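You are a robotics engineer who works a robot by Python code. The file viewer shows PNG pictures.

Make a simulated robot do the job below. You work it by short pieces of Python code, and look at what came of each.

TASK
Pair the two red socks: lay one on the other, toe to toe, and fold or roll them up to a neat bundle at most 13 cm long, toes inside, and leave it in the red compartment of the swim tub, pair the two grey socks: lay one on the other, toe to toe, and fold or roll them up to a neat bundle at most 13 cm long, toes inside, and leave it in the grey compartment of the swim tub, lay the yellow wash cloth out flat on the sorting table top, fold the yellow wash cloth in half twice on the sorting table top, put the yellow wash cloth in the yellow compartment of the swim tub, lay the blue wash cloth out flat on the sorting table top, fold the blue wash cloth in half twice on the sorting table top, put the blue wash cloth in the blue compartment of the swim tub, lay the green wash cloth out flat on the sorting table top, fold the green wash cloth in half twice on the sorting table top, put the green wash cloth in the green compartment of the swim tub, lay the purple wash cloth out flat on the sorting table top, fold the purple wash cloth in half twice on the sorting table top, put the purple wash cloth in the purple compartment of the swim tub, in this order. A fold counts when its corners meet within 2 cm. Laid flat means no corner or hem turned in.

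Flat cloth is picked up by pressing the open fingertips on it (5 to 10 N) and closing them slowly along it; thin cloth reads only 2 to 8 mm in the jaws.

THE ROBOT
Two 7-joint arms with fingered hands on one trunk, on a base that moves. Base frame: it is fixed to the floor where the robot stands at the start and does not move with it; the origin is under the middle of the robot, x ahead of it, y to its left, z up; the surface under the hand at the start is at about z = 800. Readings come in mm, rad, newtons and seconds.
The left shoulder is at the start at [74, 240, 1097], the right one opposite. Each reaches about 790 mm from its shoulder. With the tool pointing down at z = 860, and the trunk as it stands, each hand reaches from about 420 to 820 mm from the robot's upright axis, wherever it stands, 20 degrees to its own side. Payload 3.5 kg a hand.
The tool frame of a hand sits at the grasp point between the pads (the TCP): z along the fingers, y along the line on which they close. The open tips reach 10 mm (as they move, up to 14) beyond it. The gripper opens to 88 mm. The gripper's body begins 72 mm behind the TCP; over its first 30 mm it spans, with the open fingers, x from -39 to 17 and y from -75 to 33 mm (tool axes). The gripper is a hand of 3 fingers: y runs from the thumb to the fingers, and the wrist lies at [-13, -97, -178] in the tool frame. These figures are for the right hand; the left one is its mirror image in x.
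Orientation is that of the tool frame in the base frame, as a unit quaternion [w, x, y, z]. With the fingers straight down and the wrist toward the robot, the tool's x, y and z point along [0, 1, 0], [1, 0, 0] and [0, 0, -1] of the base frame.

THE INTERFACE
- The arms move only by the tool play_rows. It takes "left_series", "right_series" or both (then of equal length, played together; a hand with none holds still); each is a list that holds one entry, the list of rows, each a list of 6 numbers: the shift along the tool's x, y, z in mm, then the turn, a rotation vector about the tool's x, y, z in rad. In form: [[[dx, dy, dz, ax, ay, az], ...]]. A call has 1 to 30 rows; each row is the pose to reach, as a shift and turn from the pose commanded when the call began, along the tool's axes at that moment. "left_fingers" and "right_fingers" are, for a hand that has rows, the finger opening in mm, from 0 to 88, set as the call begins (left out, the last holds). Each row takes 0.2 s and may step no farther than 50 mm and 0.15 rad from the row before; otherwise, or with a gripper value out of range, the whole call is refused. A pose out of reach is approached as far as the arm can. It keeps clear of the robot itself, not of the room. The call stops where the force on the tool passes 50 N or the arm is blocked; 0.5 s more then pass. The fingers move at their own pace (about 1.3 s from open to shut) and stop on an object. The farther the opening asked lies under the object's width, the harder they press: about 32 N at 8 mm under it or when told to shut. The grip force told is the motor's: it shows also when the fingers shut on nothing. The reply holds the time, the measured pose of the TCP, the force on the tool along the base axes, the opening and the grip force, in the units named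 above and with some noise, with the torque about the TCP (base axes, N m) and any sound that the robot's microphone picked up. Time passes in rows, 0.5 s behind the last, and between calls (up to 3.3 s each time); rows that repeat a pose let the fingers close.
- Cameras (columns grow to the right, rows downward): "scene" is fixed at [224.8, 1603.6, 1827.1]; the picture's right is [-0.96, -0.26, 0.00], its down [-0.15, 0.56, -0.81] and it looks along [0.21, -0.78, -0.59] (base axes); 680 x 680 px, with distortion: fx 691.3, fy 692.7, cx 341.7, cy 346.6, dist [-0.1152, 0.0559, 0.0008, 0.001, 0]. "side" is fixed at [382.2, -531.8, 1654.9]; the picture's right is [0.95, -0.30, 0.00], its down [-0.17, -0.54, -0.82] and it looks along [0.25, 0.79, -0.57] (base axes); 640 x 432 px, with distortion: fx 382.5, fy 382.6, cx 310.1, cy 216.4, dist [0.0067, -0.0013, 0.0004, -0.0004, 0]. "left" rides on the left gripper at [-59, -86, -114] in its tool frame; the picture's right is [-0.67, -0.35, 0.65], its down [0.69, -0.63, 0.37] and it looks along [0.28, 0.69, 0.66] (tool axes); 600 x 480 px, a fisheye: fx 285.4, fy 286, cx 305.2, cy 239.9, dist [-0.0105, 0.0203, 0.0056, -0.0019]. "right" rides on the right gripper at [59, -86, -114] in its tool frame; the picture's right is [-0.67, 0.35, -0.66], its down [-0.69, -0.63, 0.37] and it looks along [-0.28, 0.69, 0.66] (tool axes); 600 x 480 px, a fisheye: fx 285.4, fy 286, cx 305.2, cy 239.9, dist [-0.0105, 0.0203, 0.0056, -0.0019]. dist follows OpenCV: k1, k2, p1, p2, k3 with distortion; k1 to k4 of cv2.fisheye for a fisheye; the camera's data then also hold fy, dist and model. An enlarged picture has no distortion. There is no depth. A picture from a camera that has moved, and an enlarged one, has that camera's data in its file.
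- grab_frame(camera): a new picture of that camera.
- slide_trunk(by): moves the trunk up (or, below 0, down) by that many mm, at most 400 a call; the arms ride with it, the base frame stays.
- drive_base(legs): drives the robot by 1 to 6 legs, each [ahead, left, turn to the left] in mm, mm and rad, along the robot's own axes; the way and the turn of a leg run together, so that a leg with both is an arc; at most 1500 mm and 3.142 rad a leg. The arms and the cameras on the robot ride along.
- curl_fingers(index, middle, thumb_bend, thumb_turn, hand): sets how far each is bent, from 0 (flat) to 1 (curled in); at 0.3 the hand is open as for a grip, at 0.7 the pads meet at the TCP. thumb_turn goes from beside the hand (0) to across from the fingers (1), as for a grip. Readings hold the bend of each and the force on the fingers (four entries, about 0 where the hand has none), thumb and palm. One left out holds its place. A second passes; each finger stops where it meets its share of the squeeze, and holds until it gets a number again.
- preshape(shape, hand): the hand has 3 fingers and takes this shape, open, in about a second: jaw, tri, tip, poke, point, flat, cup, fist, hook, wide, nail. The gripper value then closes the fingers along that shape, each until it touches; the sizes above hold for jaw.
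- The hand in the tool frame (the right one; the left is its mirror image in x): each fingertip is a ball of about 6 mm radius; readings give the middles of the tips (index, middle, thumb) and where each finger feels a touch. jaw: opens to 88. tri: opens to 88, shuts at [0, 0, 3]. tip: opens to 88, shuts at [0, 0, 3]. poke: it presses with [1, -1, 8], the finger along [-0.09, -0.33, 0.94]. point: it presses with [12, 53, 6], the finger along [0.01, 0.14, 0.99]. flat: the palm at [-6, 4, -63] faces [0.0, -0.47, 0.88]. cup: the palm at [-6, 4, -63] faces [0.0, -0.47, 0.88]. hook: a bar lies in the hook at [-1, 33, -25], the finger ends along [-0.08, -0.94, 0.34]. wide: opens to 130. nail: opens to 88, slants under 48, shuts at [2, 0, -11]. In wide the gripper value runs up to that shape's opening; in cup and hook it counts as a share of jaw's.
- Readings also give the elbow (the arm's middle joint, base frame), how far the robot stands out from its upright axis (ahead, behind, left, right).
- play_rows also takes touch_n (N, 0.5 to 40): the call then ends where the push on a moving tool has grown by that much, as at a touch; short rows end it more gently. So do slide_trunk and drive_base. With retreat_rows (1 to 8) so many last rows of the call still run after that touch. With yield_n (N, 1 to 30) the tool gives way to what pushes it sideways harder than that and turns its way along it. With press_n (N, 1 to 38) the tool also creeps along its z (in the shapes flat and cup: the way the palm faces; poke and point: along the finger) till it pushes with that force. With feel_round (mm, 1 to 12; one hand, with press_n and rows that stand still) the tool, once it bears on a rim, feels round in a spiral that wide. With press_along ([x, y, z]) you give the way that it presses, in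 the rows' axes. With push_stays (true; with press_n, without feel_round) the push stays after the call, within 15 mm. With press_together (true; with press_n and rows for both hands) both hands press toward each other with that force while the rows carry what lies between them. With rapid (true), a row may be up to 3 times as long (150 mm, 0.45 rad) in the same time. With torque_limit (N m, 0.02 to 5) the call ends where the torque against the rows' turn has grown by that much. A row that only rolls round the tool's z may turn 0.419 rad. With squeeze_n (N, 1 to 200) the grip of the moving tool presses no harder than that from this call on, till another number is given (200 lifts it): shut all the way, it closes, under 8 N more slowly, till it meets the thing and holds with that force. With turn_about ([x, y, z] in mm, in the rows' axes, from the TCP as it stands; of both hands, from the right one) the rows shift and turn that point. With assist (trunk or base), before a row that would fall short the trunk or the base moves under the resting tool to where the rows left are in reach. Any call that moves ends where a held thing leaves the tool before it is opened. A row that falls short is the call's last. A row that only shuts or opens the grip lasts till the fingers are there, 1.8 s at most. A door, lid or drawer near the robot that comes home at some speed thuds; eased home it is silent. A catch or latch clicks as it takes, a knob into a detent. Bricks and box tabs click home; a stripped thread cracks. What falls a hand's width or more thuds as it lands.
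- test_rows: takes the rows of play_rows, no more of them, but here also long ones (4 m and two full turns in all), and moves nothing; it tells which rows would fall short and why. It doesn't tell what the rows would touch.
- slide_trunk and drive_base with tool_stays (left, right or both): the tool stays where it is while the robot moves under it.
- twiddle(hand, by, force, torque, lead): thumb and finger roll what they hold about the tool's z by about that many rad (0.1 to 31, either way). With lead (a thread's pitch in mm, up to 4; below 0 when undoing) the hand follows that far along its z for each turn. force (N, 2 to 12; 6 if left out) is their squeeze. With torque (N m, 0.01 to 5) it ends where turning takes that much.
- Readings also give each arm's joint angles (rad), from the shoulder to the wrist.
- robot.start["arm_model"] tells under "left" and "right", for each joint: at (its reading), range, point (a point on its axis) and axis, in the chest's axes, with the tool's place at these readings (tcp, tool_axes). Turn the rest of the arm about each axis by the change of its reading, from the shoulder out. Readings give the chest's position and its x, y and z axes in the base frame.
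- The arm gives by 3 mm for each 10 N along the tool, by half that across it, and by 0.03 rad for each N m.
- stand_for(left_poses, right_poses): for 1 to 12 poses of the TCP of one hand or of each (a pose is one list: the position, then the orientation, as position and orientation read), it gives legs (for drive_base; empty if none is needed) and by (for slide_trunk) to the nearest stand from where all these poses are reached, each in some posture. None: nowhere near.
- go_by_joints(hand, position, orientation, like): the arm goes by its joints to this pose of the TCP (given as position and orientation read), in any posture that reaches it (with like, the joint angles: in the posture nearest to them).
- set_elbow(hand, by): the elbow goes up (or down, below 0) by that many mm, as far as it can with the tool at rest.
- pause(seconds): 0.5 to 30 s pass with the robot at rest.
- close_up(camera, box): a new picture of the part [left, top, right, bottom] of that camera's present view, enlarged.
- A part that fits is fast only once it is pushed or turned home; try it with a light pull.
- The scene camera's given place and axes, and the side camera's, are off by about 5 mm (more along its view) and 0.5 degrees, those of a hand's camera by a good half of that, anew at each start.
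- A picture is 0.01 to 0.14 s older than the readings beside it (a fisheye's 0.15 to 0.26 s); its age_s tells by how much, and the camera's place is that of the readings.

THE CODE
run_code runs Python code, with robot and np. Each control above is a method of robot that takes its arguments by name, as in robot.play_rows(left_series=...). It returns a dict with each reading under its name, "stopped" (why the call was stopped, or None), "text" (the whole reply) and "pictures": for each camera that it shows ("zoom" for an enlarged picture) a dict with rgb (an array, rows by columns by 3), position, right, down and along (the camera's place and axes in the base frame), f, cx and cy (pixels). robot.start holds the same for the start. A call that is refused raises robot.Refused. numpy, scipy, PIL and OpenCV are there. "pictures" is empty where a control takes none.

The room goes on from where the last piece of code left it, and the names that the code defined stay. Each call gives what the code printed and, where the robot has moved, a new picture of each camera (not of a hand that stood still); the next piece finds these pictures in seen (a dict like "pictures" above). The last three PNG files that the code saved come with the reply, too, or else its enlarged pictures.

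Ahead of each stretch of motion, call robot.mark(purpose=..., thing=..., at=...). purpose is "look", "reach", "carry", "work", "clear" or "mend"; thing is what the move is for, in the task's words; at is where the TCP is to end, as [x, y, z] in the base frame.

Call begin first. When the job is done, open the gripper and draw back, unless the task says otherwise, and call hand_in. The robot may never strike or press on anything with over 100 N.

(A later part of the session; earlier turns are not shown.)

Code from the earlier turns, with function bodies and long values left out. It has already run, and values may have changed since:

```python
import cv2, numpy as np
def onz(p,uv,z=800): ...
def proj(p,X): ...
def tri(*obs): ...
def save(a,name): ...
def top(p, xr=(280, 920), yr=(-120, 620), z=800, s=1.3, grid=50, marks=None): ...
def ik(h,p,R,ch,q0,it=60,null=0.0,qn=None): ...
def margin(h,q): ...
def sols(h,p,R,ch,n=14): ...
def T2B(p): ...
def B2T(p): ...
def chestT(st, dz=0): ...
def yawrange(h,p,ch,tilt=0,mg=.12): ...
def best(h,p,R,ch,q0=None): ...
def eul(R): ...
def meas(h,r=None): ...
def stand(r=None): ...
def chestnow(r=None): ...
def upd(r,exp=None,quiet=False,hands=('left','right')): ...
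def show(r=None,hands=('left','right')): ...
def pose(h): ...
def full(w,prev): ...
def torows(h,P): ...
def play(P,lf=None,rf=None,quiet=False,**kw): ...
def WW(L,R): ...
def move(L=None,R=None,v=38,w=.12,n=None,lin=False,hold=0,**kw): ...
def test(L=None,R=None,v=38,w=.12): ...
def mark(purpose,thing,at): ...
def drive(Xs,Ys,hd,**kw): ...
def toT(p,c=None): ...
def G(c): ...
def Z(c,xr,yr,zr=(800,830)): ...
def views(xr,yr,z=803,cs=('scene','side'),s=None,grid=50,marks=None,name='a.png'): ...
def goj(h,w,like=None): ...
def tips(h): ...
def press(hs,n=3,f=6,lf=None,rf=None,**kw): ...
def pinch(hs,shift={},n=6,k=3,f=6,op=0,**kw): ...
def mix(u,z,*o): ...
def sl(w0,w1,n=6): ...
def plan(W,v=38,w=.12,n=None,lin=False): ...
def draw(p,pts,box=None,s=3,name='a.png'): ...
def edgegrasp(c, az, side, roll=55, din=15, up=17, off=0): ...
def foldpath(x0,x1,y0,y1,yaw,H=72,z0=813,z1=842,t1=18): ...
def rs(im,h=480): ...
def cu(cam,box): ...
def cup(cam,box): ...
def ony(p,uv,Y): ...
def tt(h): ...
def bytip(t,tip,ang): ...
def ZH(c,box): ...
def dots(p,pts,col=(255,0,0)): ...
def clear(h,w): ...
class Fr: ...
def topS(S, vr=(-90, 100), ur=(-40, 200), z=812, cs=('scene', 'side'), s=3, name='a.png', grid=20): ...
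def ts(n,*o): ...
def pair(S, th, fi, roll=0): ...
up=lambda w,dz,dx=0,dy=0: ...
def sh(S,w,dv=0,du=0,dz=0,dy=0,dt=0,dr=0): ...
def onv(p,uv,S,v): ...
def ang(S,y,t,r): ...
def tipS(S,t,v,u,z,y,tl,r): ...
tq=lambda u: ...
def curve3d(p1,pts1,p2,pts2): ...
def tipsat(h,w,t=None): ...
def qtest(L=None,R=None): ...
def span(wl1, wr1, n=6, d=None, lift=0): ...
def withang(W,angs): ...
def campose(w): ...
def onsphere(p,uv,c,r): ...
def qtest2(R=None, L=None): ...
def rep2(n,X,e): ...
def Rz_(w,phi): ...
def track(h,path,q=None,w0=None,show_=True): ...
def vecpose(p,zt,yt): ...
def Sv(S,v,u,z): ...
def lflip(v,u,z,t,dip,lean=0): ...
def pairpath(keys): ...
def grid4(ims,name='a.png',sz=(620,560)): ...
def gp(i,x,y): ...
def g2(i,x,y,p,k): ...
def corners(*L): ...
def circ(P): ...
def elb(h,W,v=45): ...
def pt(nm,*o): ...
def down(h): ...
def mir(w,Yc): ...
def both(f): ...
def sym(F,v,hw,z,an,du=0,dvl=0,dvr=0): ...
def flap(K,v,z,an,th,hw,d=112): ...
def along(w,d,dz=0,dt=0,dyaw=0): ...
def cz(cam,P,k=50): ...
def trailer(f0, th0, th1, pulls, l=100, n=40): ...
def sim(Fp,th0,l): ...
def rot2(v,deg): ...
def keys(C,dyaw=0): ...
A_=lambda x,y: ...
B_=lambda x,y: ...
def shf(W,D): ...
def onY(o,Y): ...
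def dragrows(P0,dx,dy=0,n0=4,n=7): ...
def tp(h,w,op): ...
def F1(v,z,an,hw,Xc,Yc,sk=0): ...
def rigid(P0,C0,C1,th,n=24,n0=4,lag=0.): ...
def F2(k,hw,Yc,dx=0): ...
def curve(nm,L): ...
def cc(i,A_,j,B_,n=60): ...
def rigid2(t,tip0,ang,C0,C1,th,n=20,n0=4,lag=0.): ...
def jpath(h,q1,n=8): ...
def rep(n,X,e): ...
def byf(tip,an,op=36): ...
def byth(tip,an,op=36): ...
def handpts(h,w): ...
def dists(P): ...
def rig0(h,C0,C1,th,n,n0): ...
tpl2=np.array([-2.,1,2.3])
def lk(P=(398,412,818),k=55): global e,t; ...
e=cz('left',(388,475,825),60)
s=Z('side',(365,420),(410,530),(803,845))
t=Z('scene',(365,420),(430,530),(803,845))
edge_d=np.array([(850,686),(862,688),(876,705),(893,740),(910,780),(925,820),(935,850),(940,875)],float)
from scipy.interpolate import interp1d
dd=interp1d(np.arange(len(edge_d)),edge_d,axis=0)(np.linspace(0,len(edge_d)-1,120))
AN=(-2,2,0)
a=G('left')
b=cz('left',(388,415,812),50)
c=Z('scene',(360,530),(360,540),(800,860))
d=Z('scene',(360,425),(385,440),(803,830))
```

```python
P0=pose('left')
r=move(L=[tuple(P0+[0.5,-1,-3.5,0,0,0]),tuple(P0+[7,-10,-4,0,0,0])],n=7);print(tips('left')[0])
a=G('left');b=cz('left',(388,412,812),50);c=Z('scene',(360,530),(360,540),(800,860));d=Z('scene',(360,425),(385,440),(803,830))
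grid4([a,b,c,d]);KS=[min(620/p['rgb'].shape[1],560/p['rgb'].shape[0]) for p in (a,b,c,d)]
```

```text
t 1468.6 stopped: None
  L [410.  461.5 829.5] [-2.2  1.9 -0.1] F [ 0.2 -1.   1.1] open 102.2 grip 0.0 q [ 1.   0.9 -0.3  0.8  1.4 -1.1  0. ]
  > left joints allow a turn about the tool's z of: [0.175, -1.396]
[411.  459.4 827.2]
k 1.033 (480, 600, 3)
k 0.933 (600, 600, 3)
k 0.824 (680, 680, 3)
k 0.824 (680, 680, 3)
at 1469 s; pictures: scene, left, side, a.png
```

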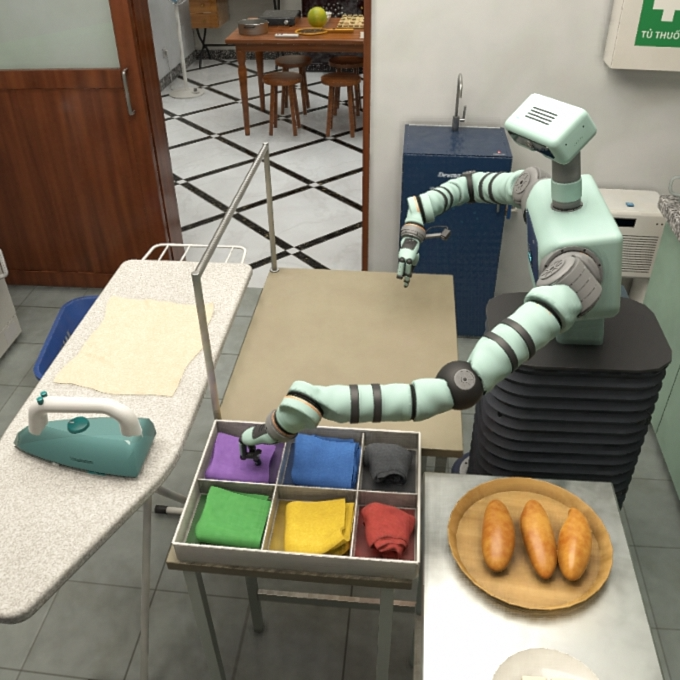

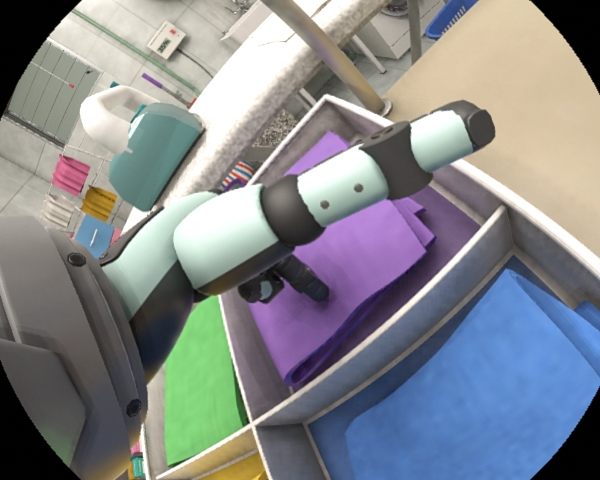

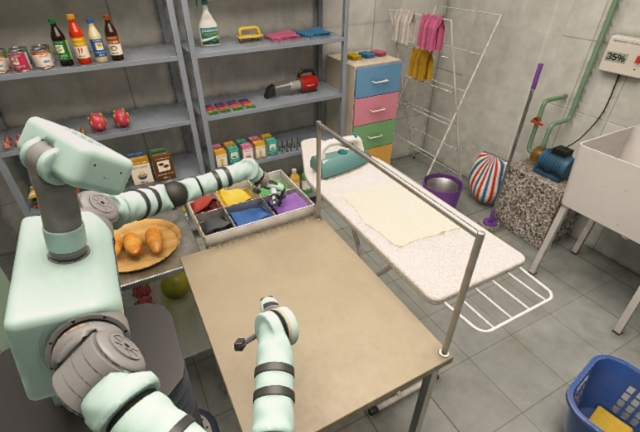

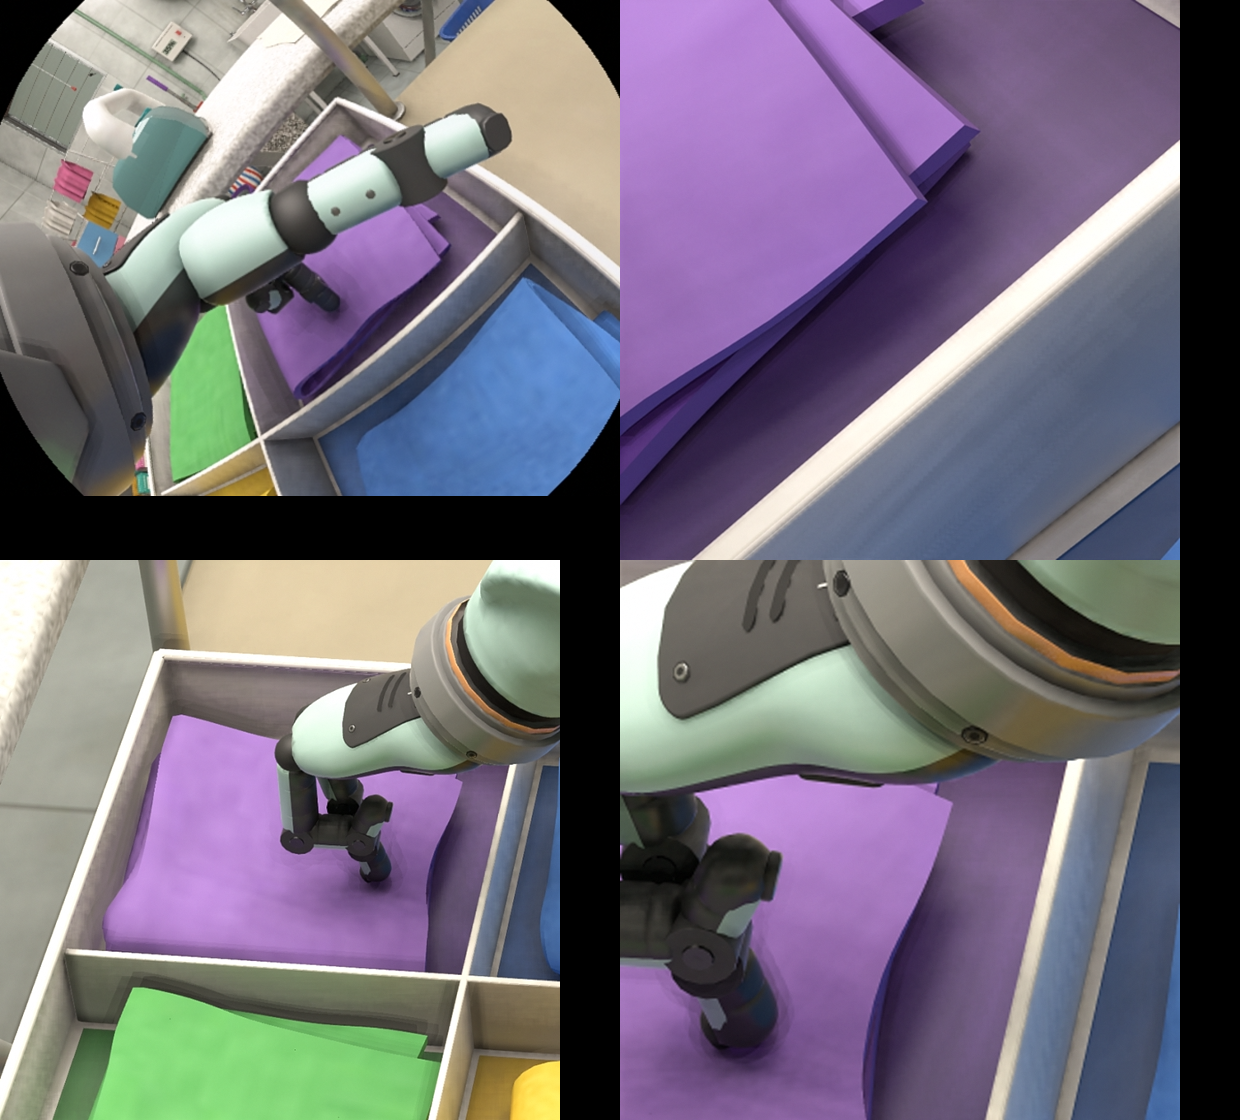

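```python
b=cz('left',(398,398,812),36);d=Z('scene',(360,425),(380,430),(803,830));grid4([a,b,c,d]);KS=[min(620/p['rgb'].shape[1],560/p['rgb'].shape[0]) for p in (a,b,c,d)]
save(top(b,(380,425),(385,420),813,16,5),'c.png')
```

```text
k 1.033 (480, 600, 3)
k 0.933 (600, 600, 3)
k 0.824 (680, 680, 3)
k 0.824 (680, 680, 3)
at 1469 s; pictures: a.png, c.png
```

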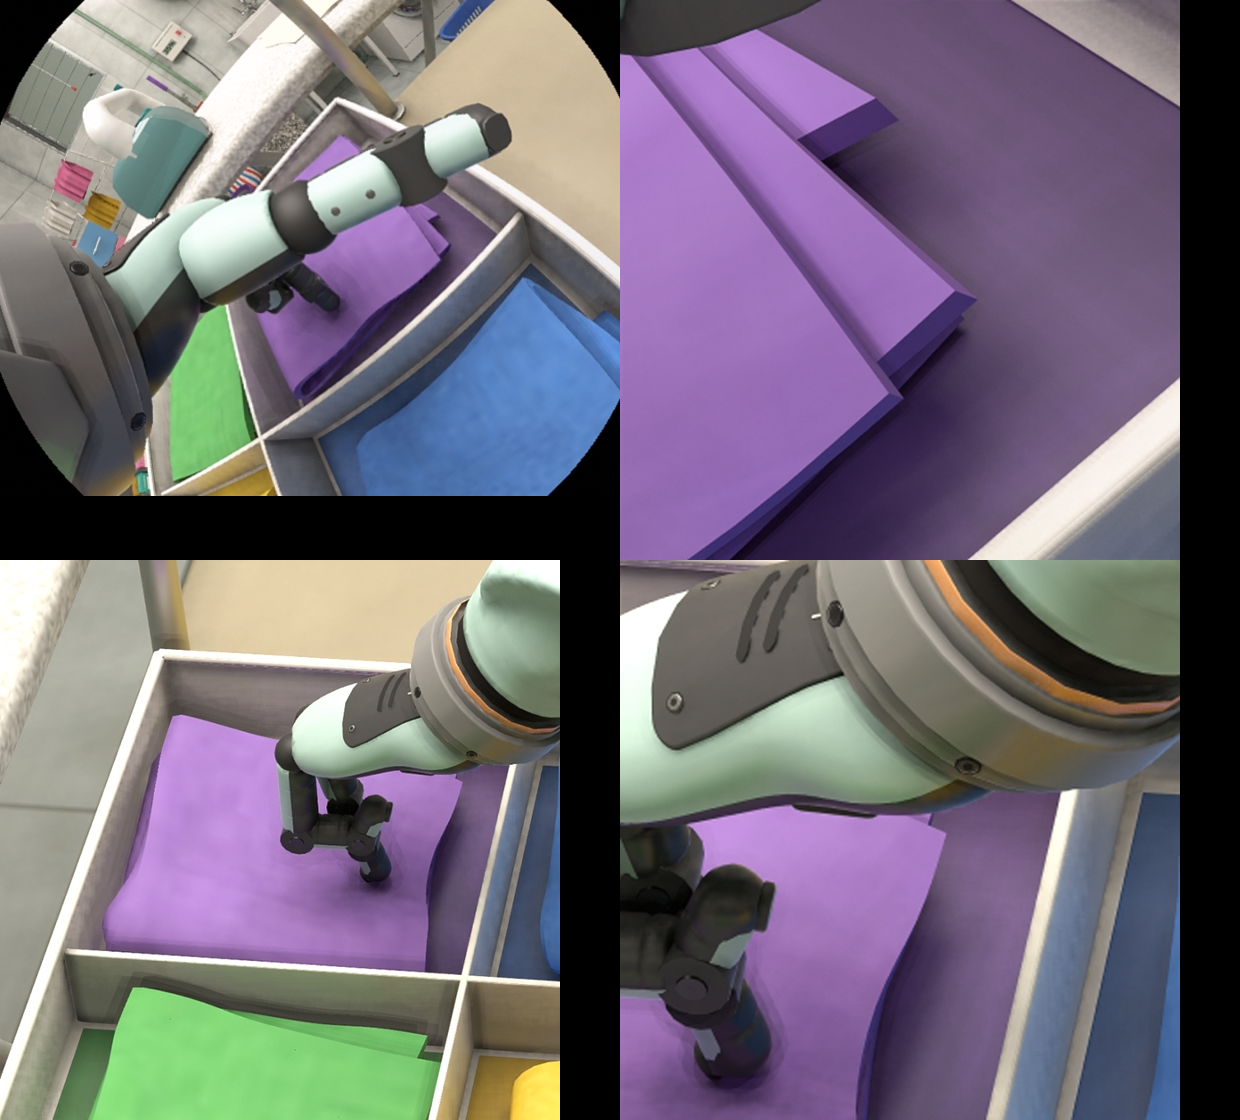

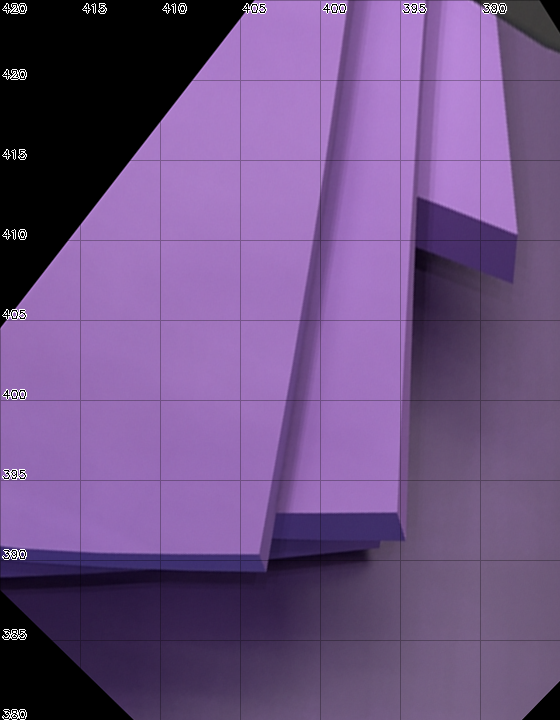

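```python
P0=pose('left')
mark('work','purple wash cloth',P0+[-28,0,0,0,0,0])
r=move(L=[tuple(P0+[-28,0,0,0,0,0])],n=9);print(tips('left')[0])
a=G('left');b=cz('left',(385,400,815),50);c=Z('scene',(360,530),(360,540),(800,860));d=Z('side',(355,525),(370,530),(803,860))
grid4([a,b,c,d]);KS=[min(620/p['rgb'].shape[1],560/p['rgb'].shape[0]) for p in (a,b,c,d)]
```

```text
t 1470.7 stopped: None
  L [382.  461.6 832.5] [-2.2  1.9 -0.1] F [ 0.6 -0.2  0. ] open 102.4 grip 0.0 q [ 0.8  1.  -0.3  1.   1.4 -1.1  0.2]
  > left joints allow a turn about the tool's z of: [0.524, -1.745]
[383.  459.5 830.2]
k 1.033 (480, 600, 3)
k 0.933 (600, 600, 3)
k 0.824 (680, 680, 3)
k 0.969 (435, 640, 3)
at 1471 s; pictures: scene, left, side, a.png
```

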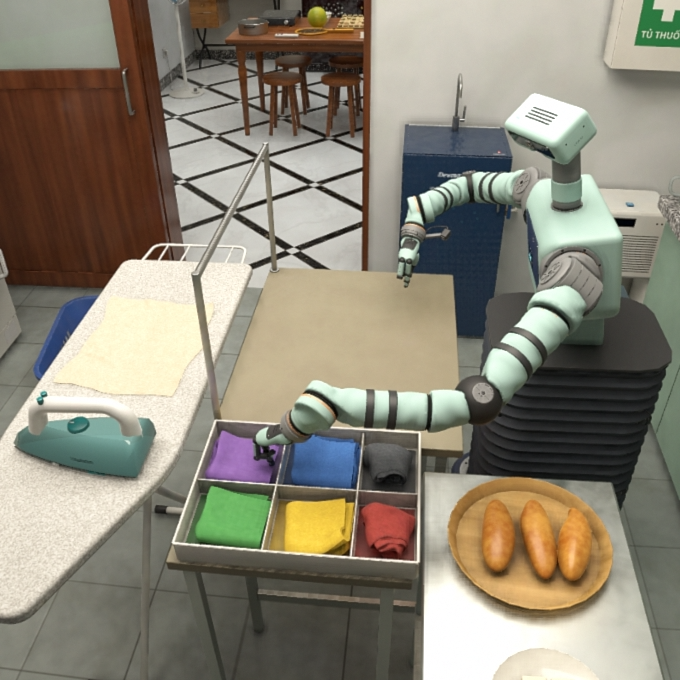

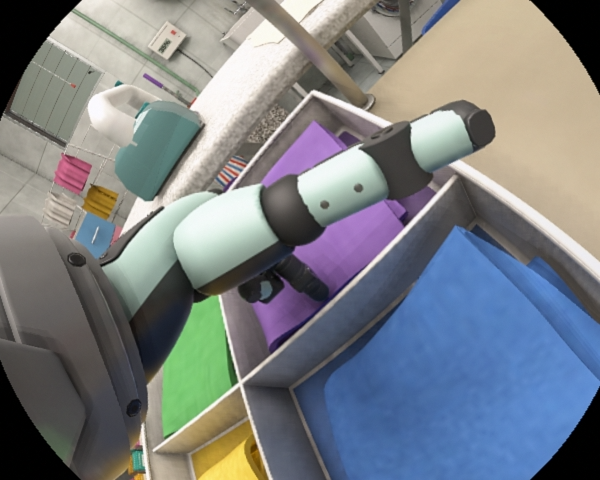

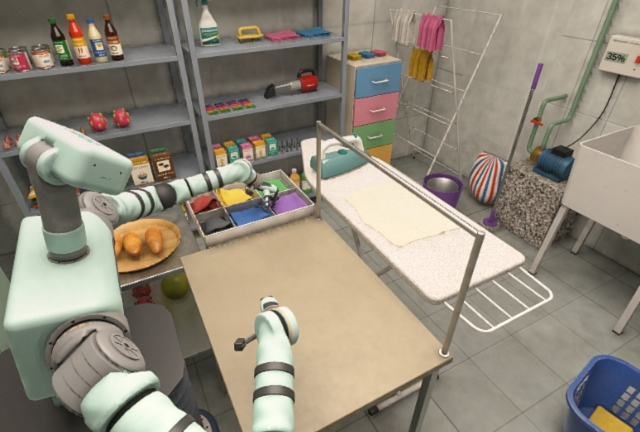

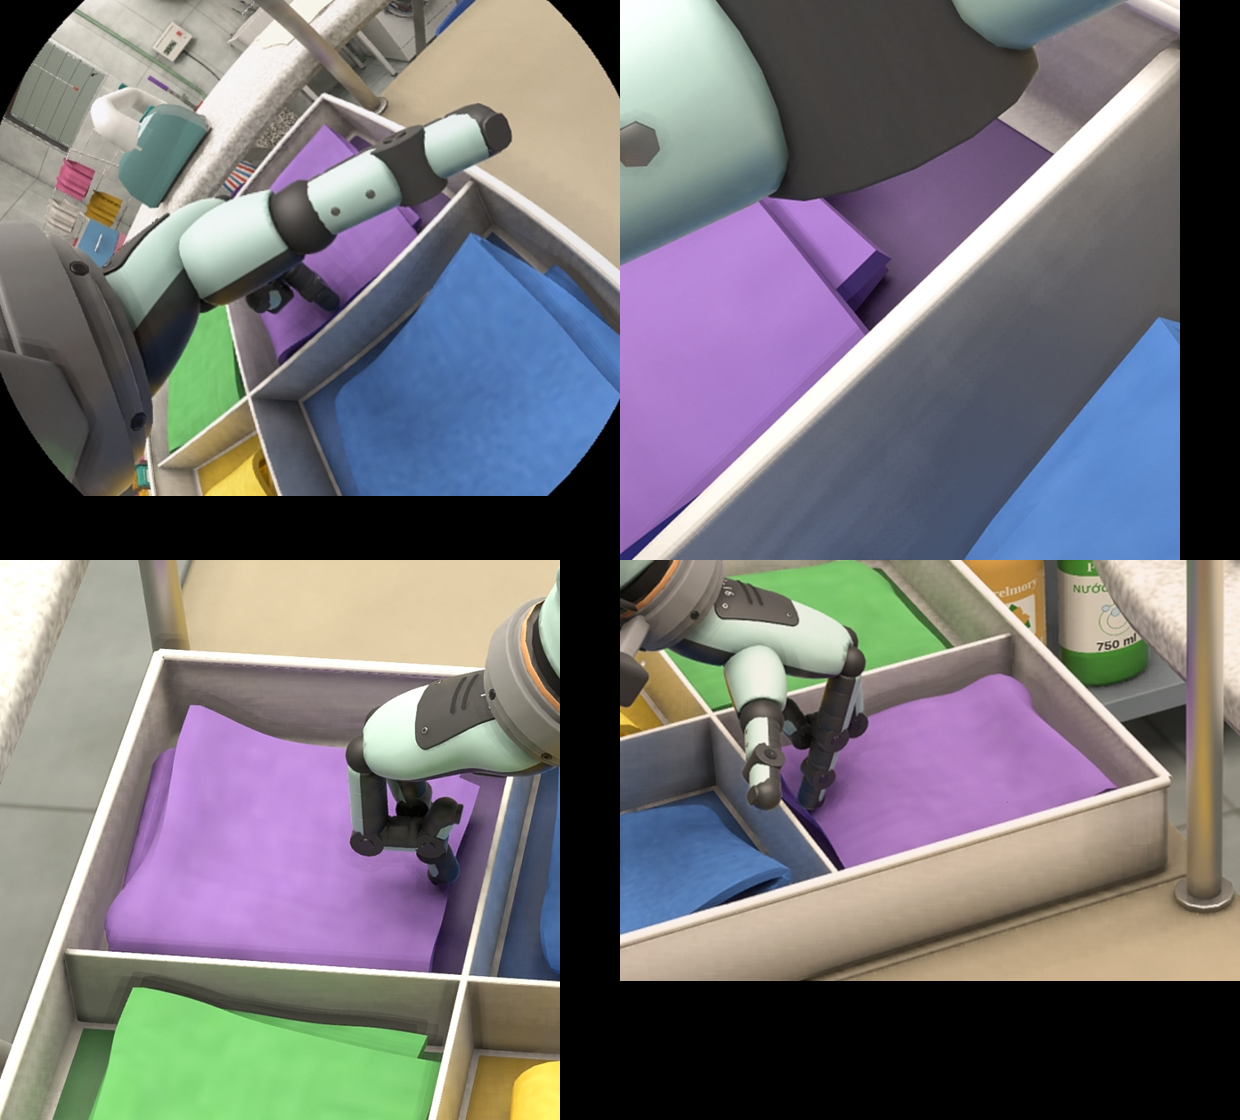

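```python
P0=pose('left');print(P0)
mark('work','purple wash cloth',P0+[22,-5,0,0,0,0])
r=move(L=[tuple(P0+[20,-5,0,0,0,0])],n=8);print(tips('left')[0])
a=G('left');b=cz('left',(398,398,812),36);c=Z('scene',(360,530),(360,540),(800,860));d=Z('side',(355,525),(370,530),(803,860))
grid4([a,b,c,d]);KS=[min(620/p['rgb'].shape[1],560/p['rgb'].shape[0]) for p in (a,b,c,d)]
```

```text
[382.  461.6 832.5  -2.    2.    0. ]
t 1472.6 stopped: None
  L [402.2 455.7 829.7] [-2.2  1.9 -0.2] F [-0.  -0.1  0. ] open 102.4 grip 0.1 q [ 0.9  0.9 -0.3  0.9  1.4 -1.1  0.1]
  > left joints allow a turn about the tool's z of: [0.349, -1.571]
[403.2 453.7 827.4]
k 1.033 (480, 600, 3)
k 0.933 (600, 600, 3)
k 0.824 (680, 680, 3)
k 0.969 (435, 640, 3)
at 1473 s; pictures: scene, left, side, a.png
```

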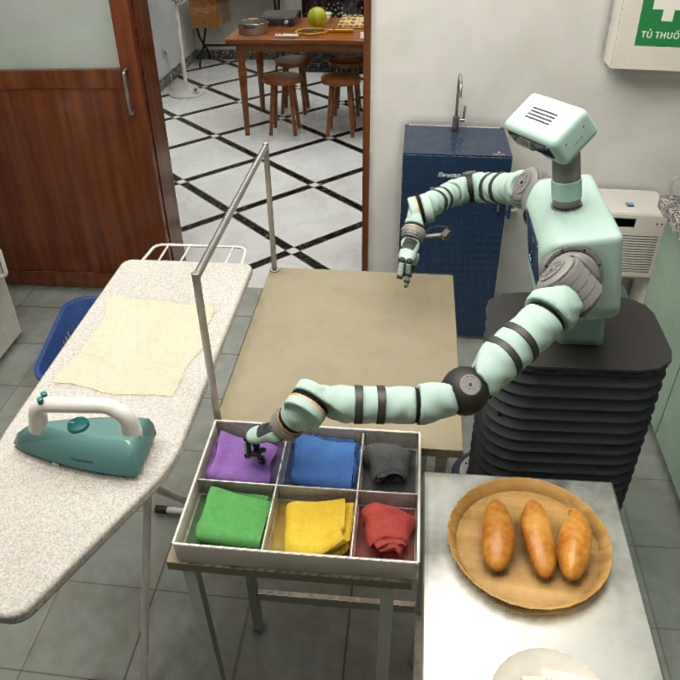

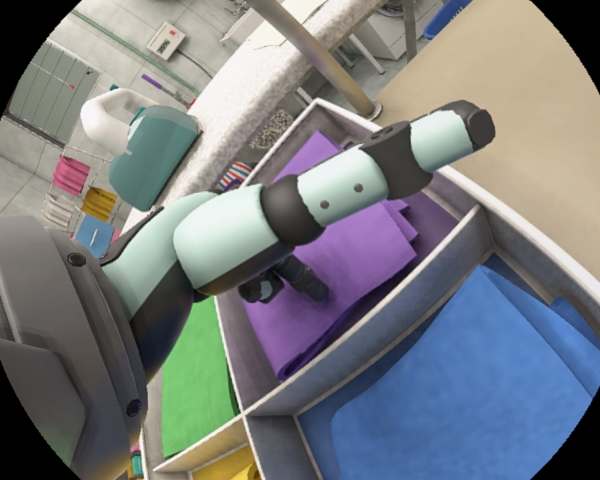

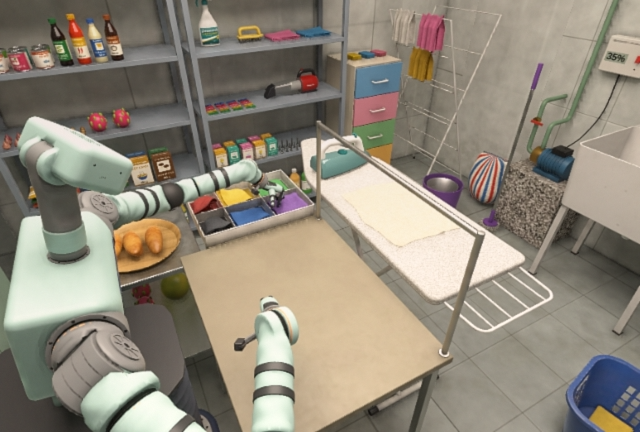

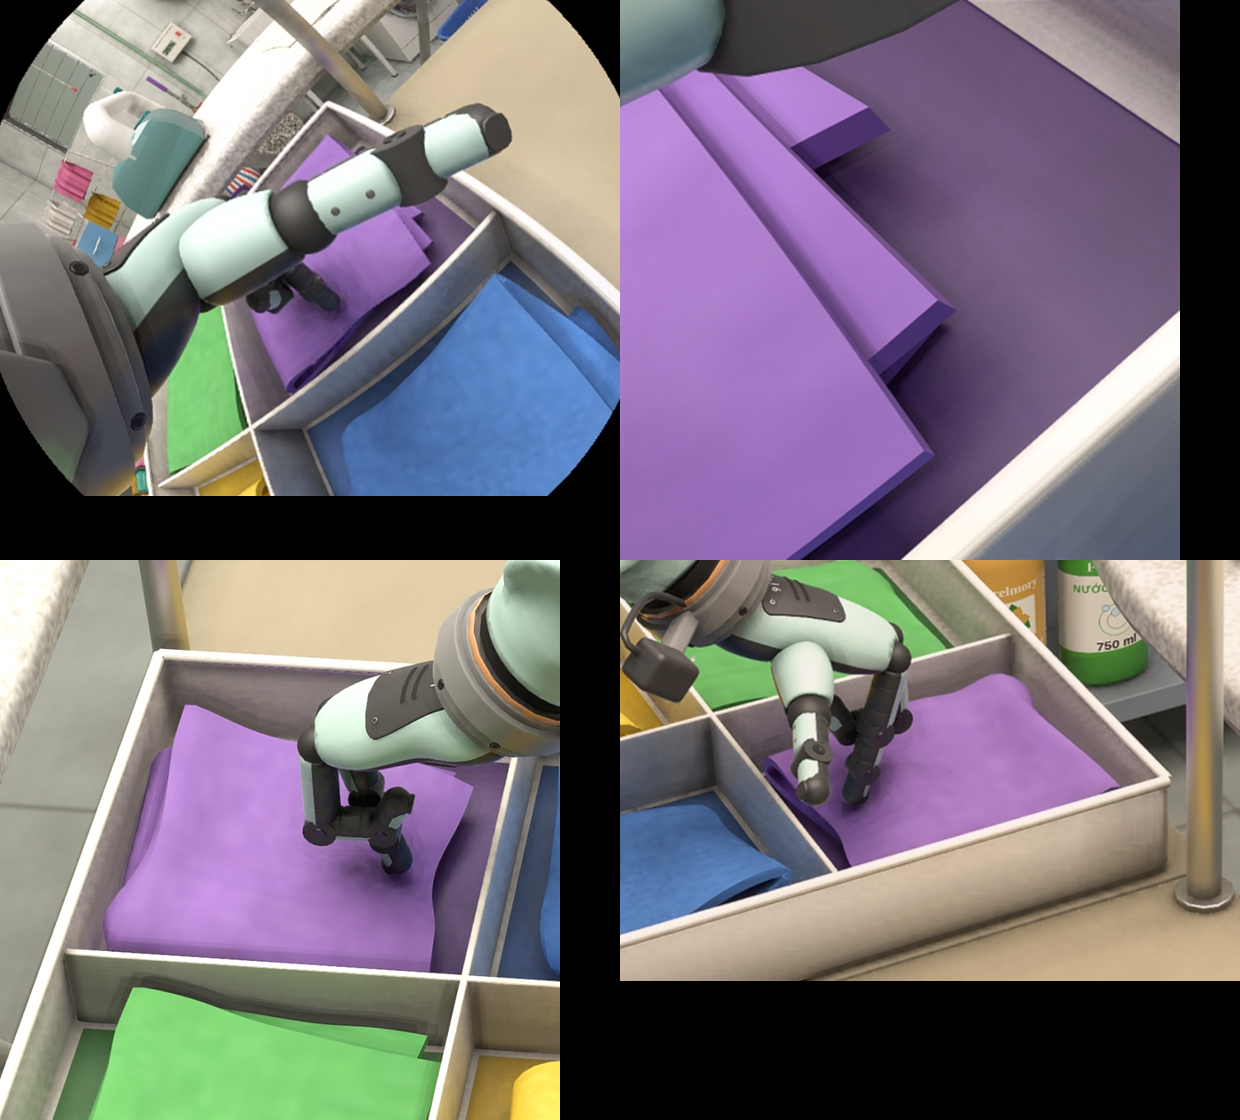

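```python
print(onz(*gp(1,923,450),820),onz(*gp(1,938,300),816))
AN=(0,8,0)
mark('mend','purple wash cloth',bytip(tpl2,(373,408,818),AN))
r=move(L=[bytip(tpl2,(400,450,843),(-2,3,0)),bytip(tpl2,(376,412,848),AN),bytip(tpl2,(373.5,408,832),AN)],v=16,w=.08);print(tips('left')[0])
c=Z('scene',(355,425),(380,440),(803,850));d=Z('side',(355,425),(380,440),(815,870));grid4([c,d],'b.png');print(proj(c,tips('left')[0])*.824)
```

```text
[380.8 404.7 820. ] [391.4 396.4 816. ]
t 1473.7 stopped: stopped in row 4 (left hand): the held thing left the tool; the commanded pose is now the measured one
  L [398.8 451.4 844.5] [-2.1  3.   0. ] F [0.3 0.4 0.5] open 102.4 grip 0.1 q [ 0.9  0.9 -0.3  1.   1.4 -1.1  0.2]
  > left joints allow a turn about the tool's z of: [0.524, -1.571] | stopped in row 4 (left hand): the held thing left the tool; the commanded pose is now the measured one
[399.8 449.4 842.3]
k 0.824 (680, 680, 3)
k 0.969 (435, 640, 3)
[187.5 379.1]
at 1474 s; pictures: scene, left, side, b.png
```

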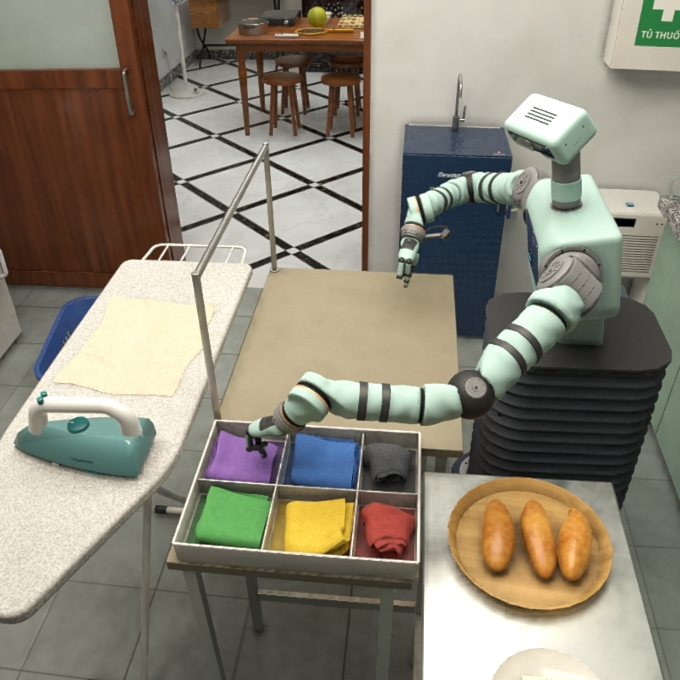

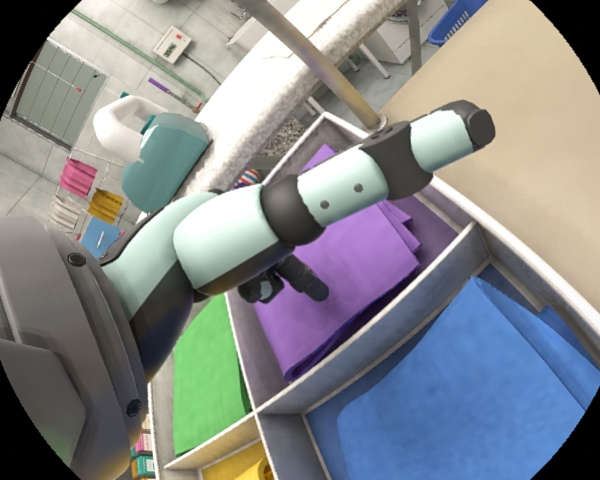

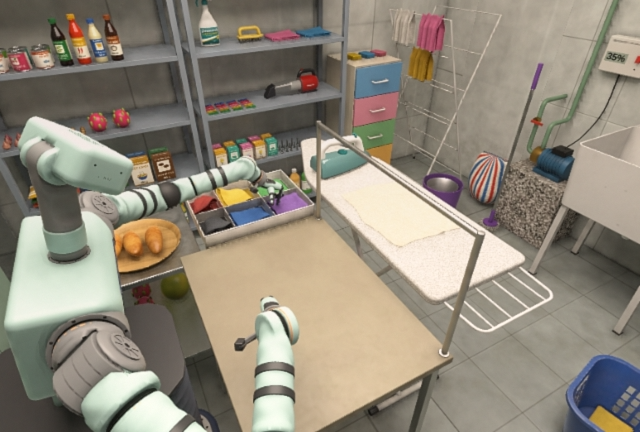

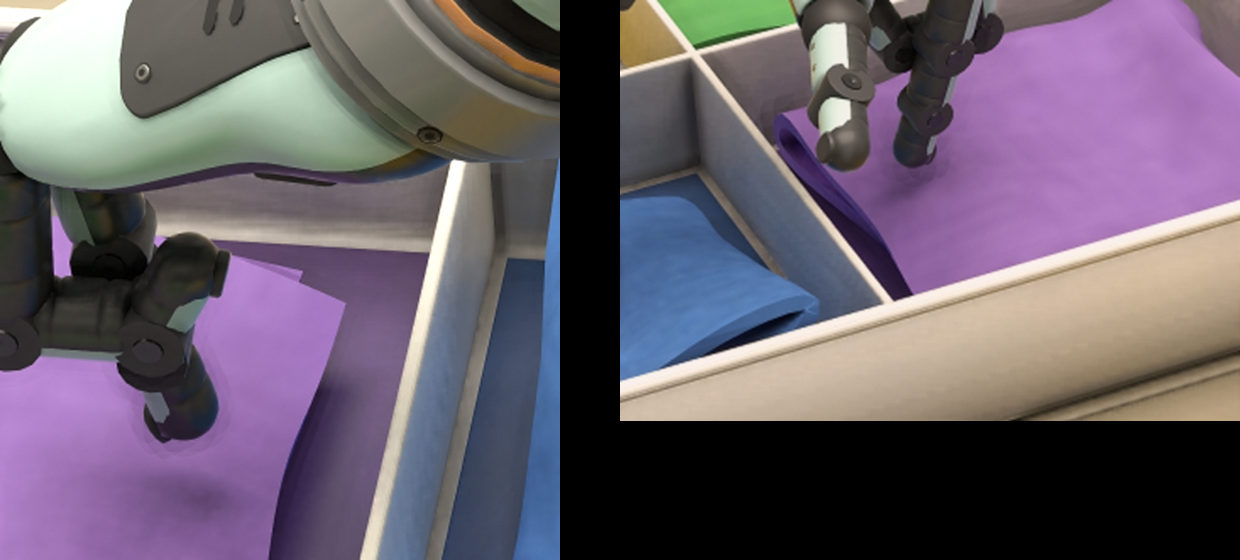

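```python
AN=(0,6,0)
r=move(L=[bytip(tpl2,(380,416,849),AN),bytip(tpl2,(374,409,842),AN),bytip(tpl2,(373.5,408,830),AN)],v=14,w=.08);print(tips('left')[0])
c=Z('scene',(355,425),(380,440),(803,850));d=Z('side',(355,425),(380,440),(815,870));grid4([c,d],'b.png');print(proj(c,tips('left')[0])*.824)
```

```text
t 1475.4 stopped: None
  L [372.1 409.9 831. ] [0.1 6.3 0. ] F [ 0.4  0.2 -1.2] open 102.4 grip 0.0 q [ 0.7  1.  -0.3  1.3  1.2 -1.1  0.5]
  > left joints allow a turn about the tool's z of: [1.047, -1.92]
[373.3 407.9 828.8]
k 0.824 (680, 680, 3)
k 0.969 (435, 640, 3)
[388.7 273.8]
at 1475 s; pictures: scene, left, side, b.png
```

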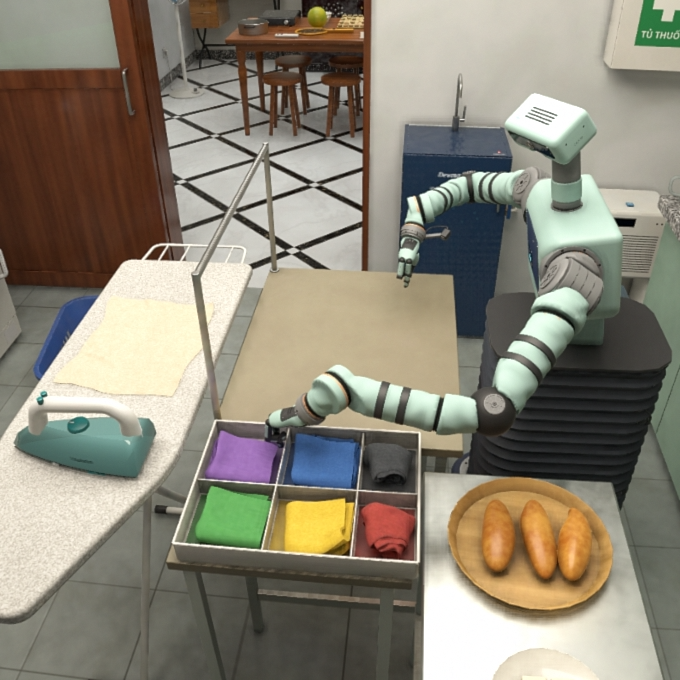

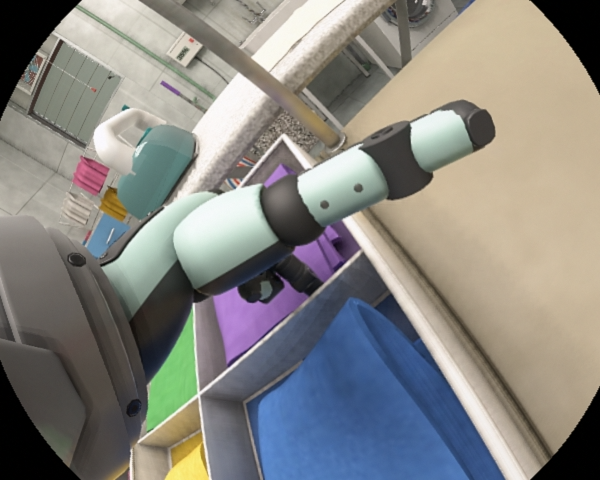

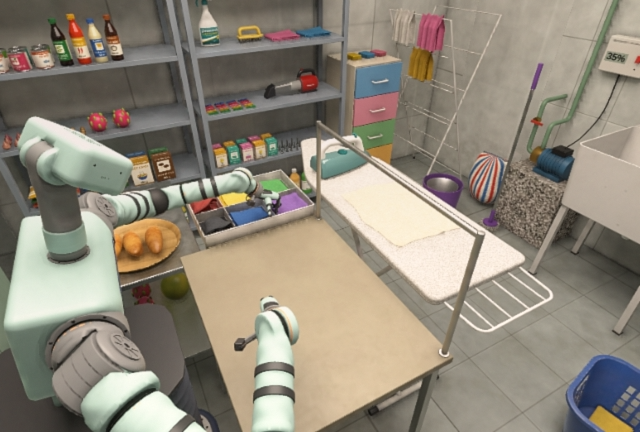

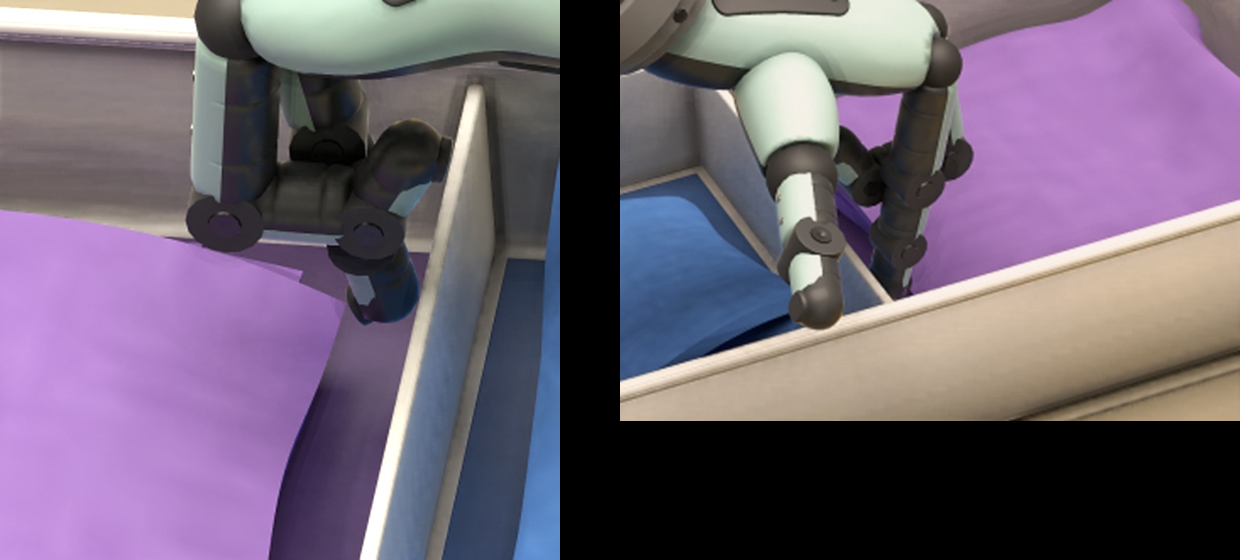

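```python
P0=pose('left');print(P0)
mark('work','purple wash cloth',bytip(tpl2,(397,404,818),AN))
r=move(L=[bytip(tpl2,(373,408,820),AN)],n=3,quiet=True);print(tips('left')[0])
r=move(L=[bytip(tpl2,(385,406.5,819),AN),bytip(tpl2,(397,404,819),AN)],n=9);print(tips('left')[0])
a=G('left');b=cz('left',(405,398,812),40);c=Z('scene',(360,530),(360,540),(800,860));d=Z('side',(355,525),(370,530),(803,860))
grid4([a,b,c,d]);KS=[min(620/p['rgb'].shape[1],560/p['rgb'].shape[0]) for p in (a,b,c,d)]
```

```text
[372.3 410.  832.2   0.    6.    0. ]
[372.9 406.1 819.8]
t 1478.5 stopped: None
  L [394.9 409.  820.6] [-0.1  6.1  0.1] F [-0.1  0.4  0.3] open 102.4 grip 0.0 q [ 0.8  0.9 -0.3  1.2  1.2 -1.   0.4]
  > left joints allow a turn about the tool's z of: [0.873, -1.745]
[396.2 407.  818.4]
k 1.033 (480, 600, 3)
k 0.933 (600, 600, 3)
k 0.824 (680, 680, 3)
k 0.969 (435, 640, 3)
at 1479 s; pictures: scene, left, side, a.png
```

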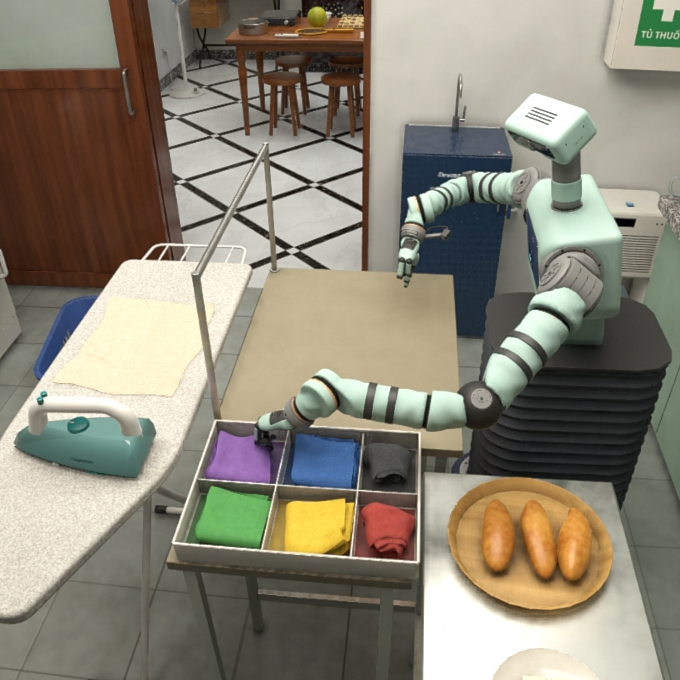

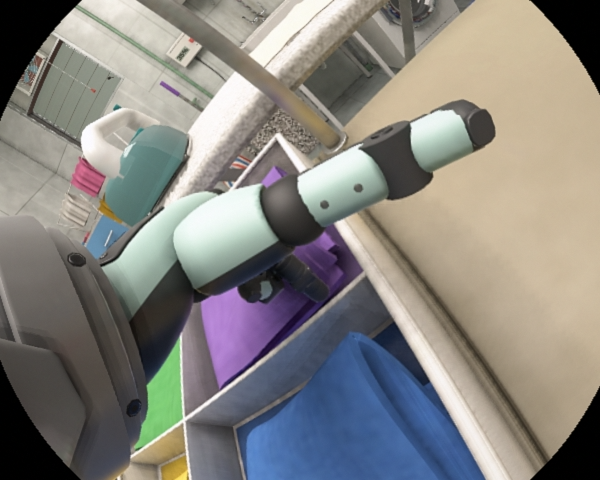

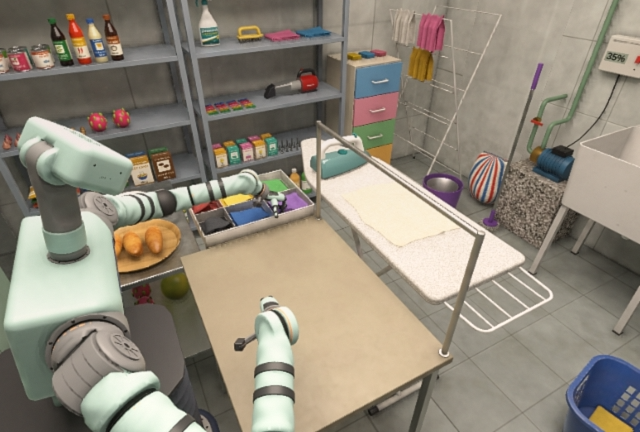

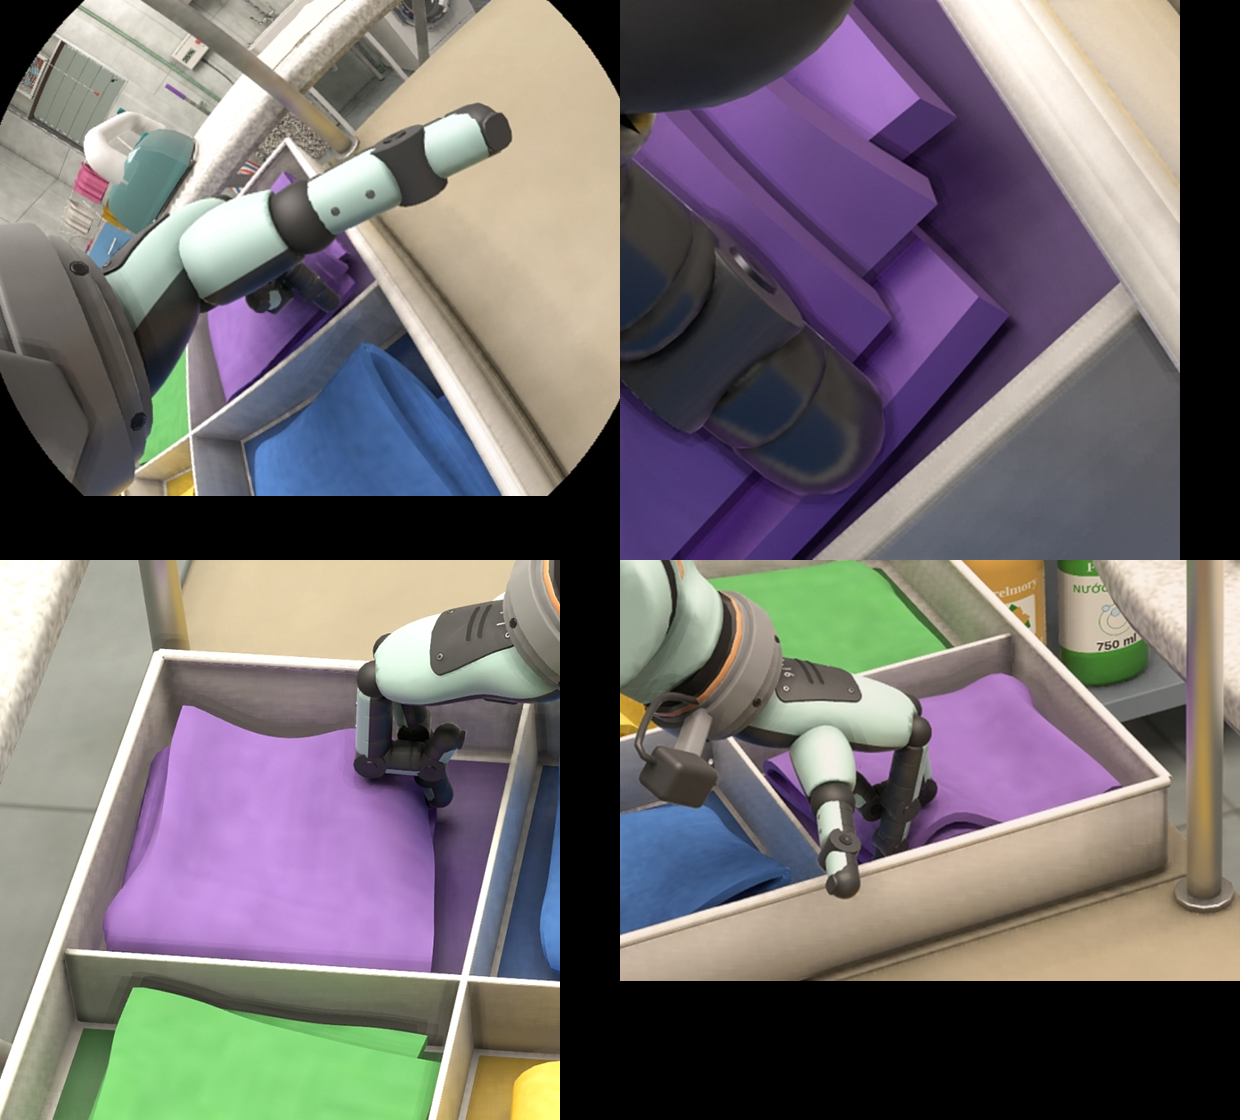

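```python
print('T1',onz(*gp(1,979,297),807.5),'T2',onz(*gp(1,920,102),812))
print(qtest2(L=[bytip(tpl2,(398,396,819),(0,-8,0))]))
r=move(L=[bytip(tpl2,(397.5,401,819),(0,-1,0)),bytip(tpl2,(398,395,819),(0,-7,0))],n=8);print(tips('left')[0])
a=G('left');b=cz('left',(408,392,812),40);c=Z('scene',(360,530),(360,540),(800,860));d=Z('side',(355,525),(370,530),(803,860))
grid4([a,b,c,d]);KS=[min(620/p['rgb'].shape[1],560/p['rgb'].shape[0]) for p in (a,b,c,d)]
```

```text
T1 [401.5 394.2 807.5] T2 [418.9 388.4 812. ]
every row is in reach
t 1480.3 stopped: None
  L [398.7 396.2 821.1] [-0.1 -6.8  0.1] F [-0.   0.4 -0.3] open 102.4 grip 0.1 q [ 1.   0.9 -0.4  0.9  1.3 -1.3  0.4]
  > left joints allow a turn about the tool's z of: [0.524, -1.222]
[399.4 394.2 818.7]
k 1.033 (480, 600, 3)
k 0.933 (600, 600, 3)
k 0.824 (680, 680, 3)
k 0.969 (435, 640, 3)
at 1480 s; pictures: scene, left, side, a.png
```

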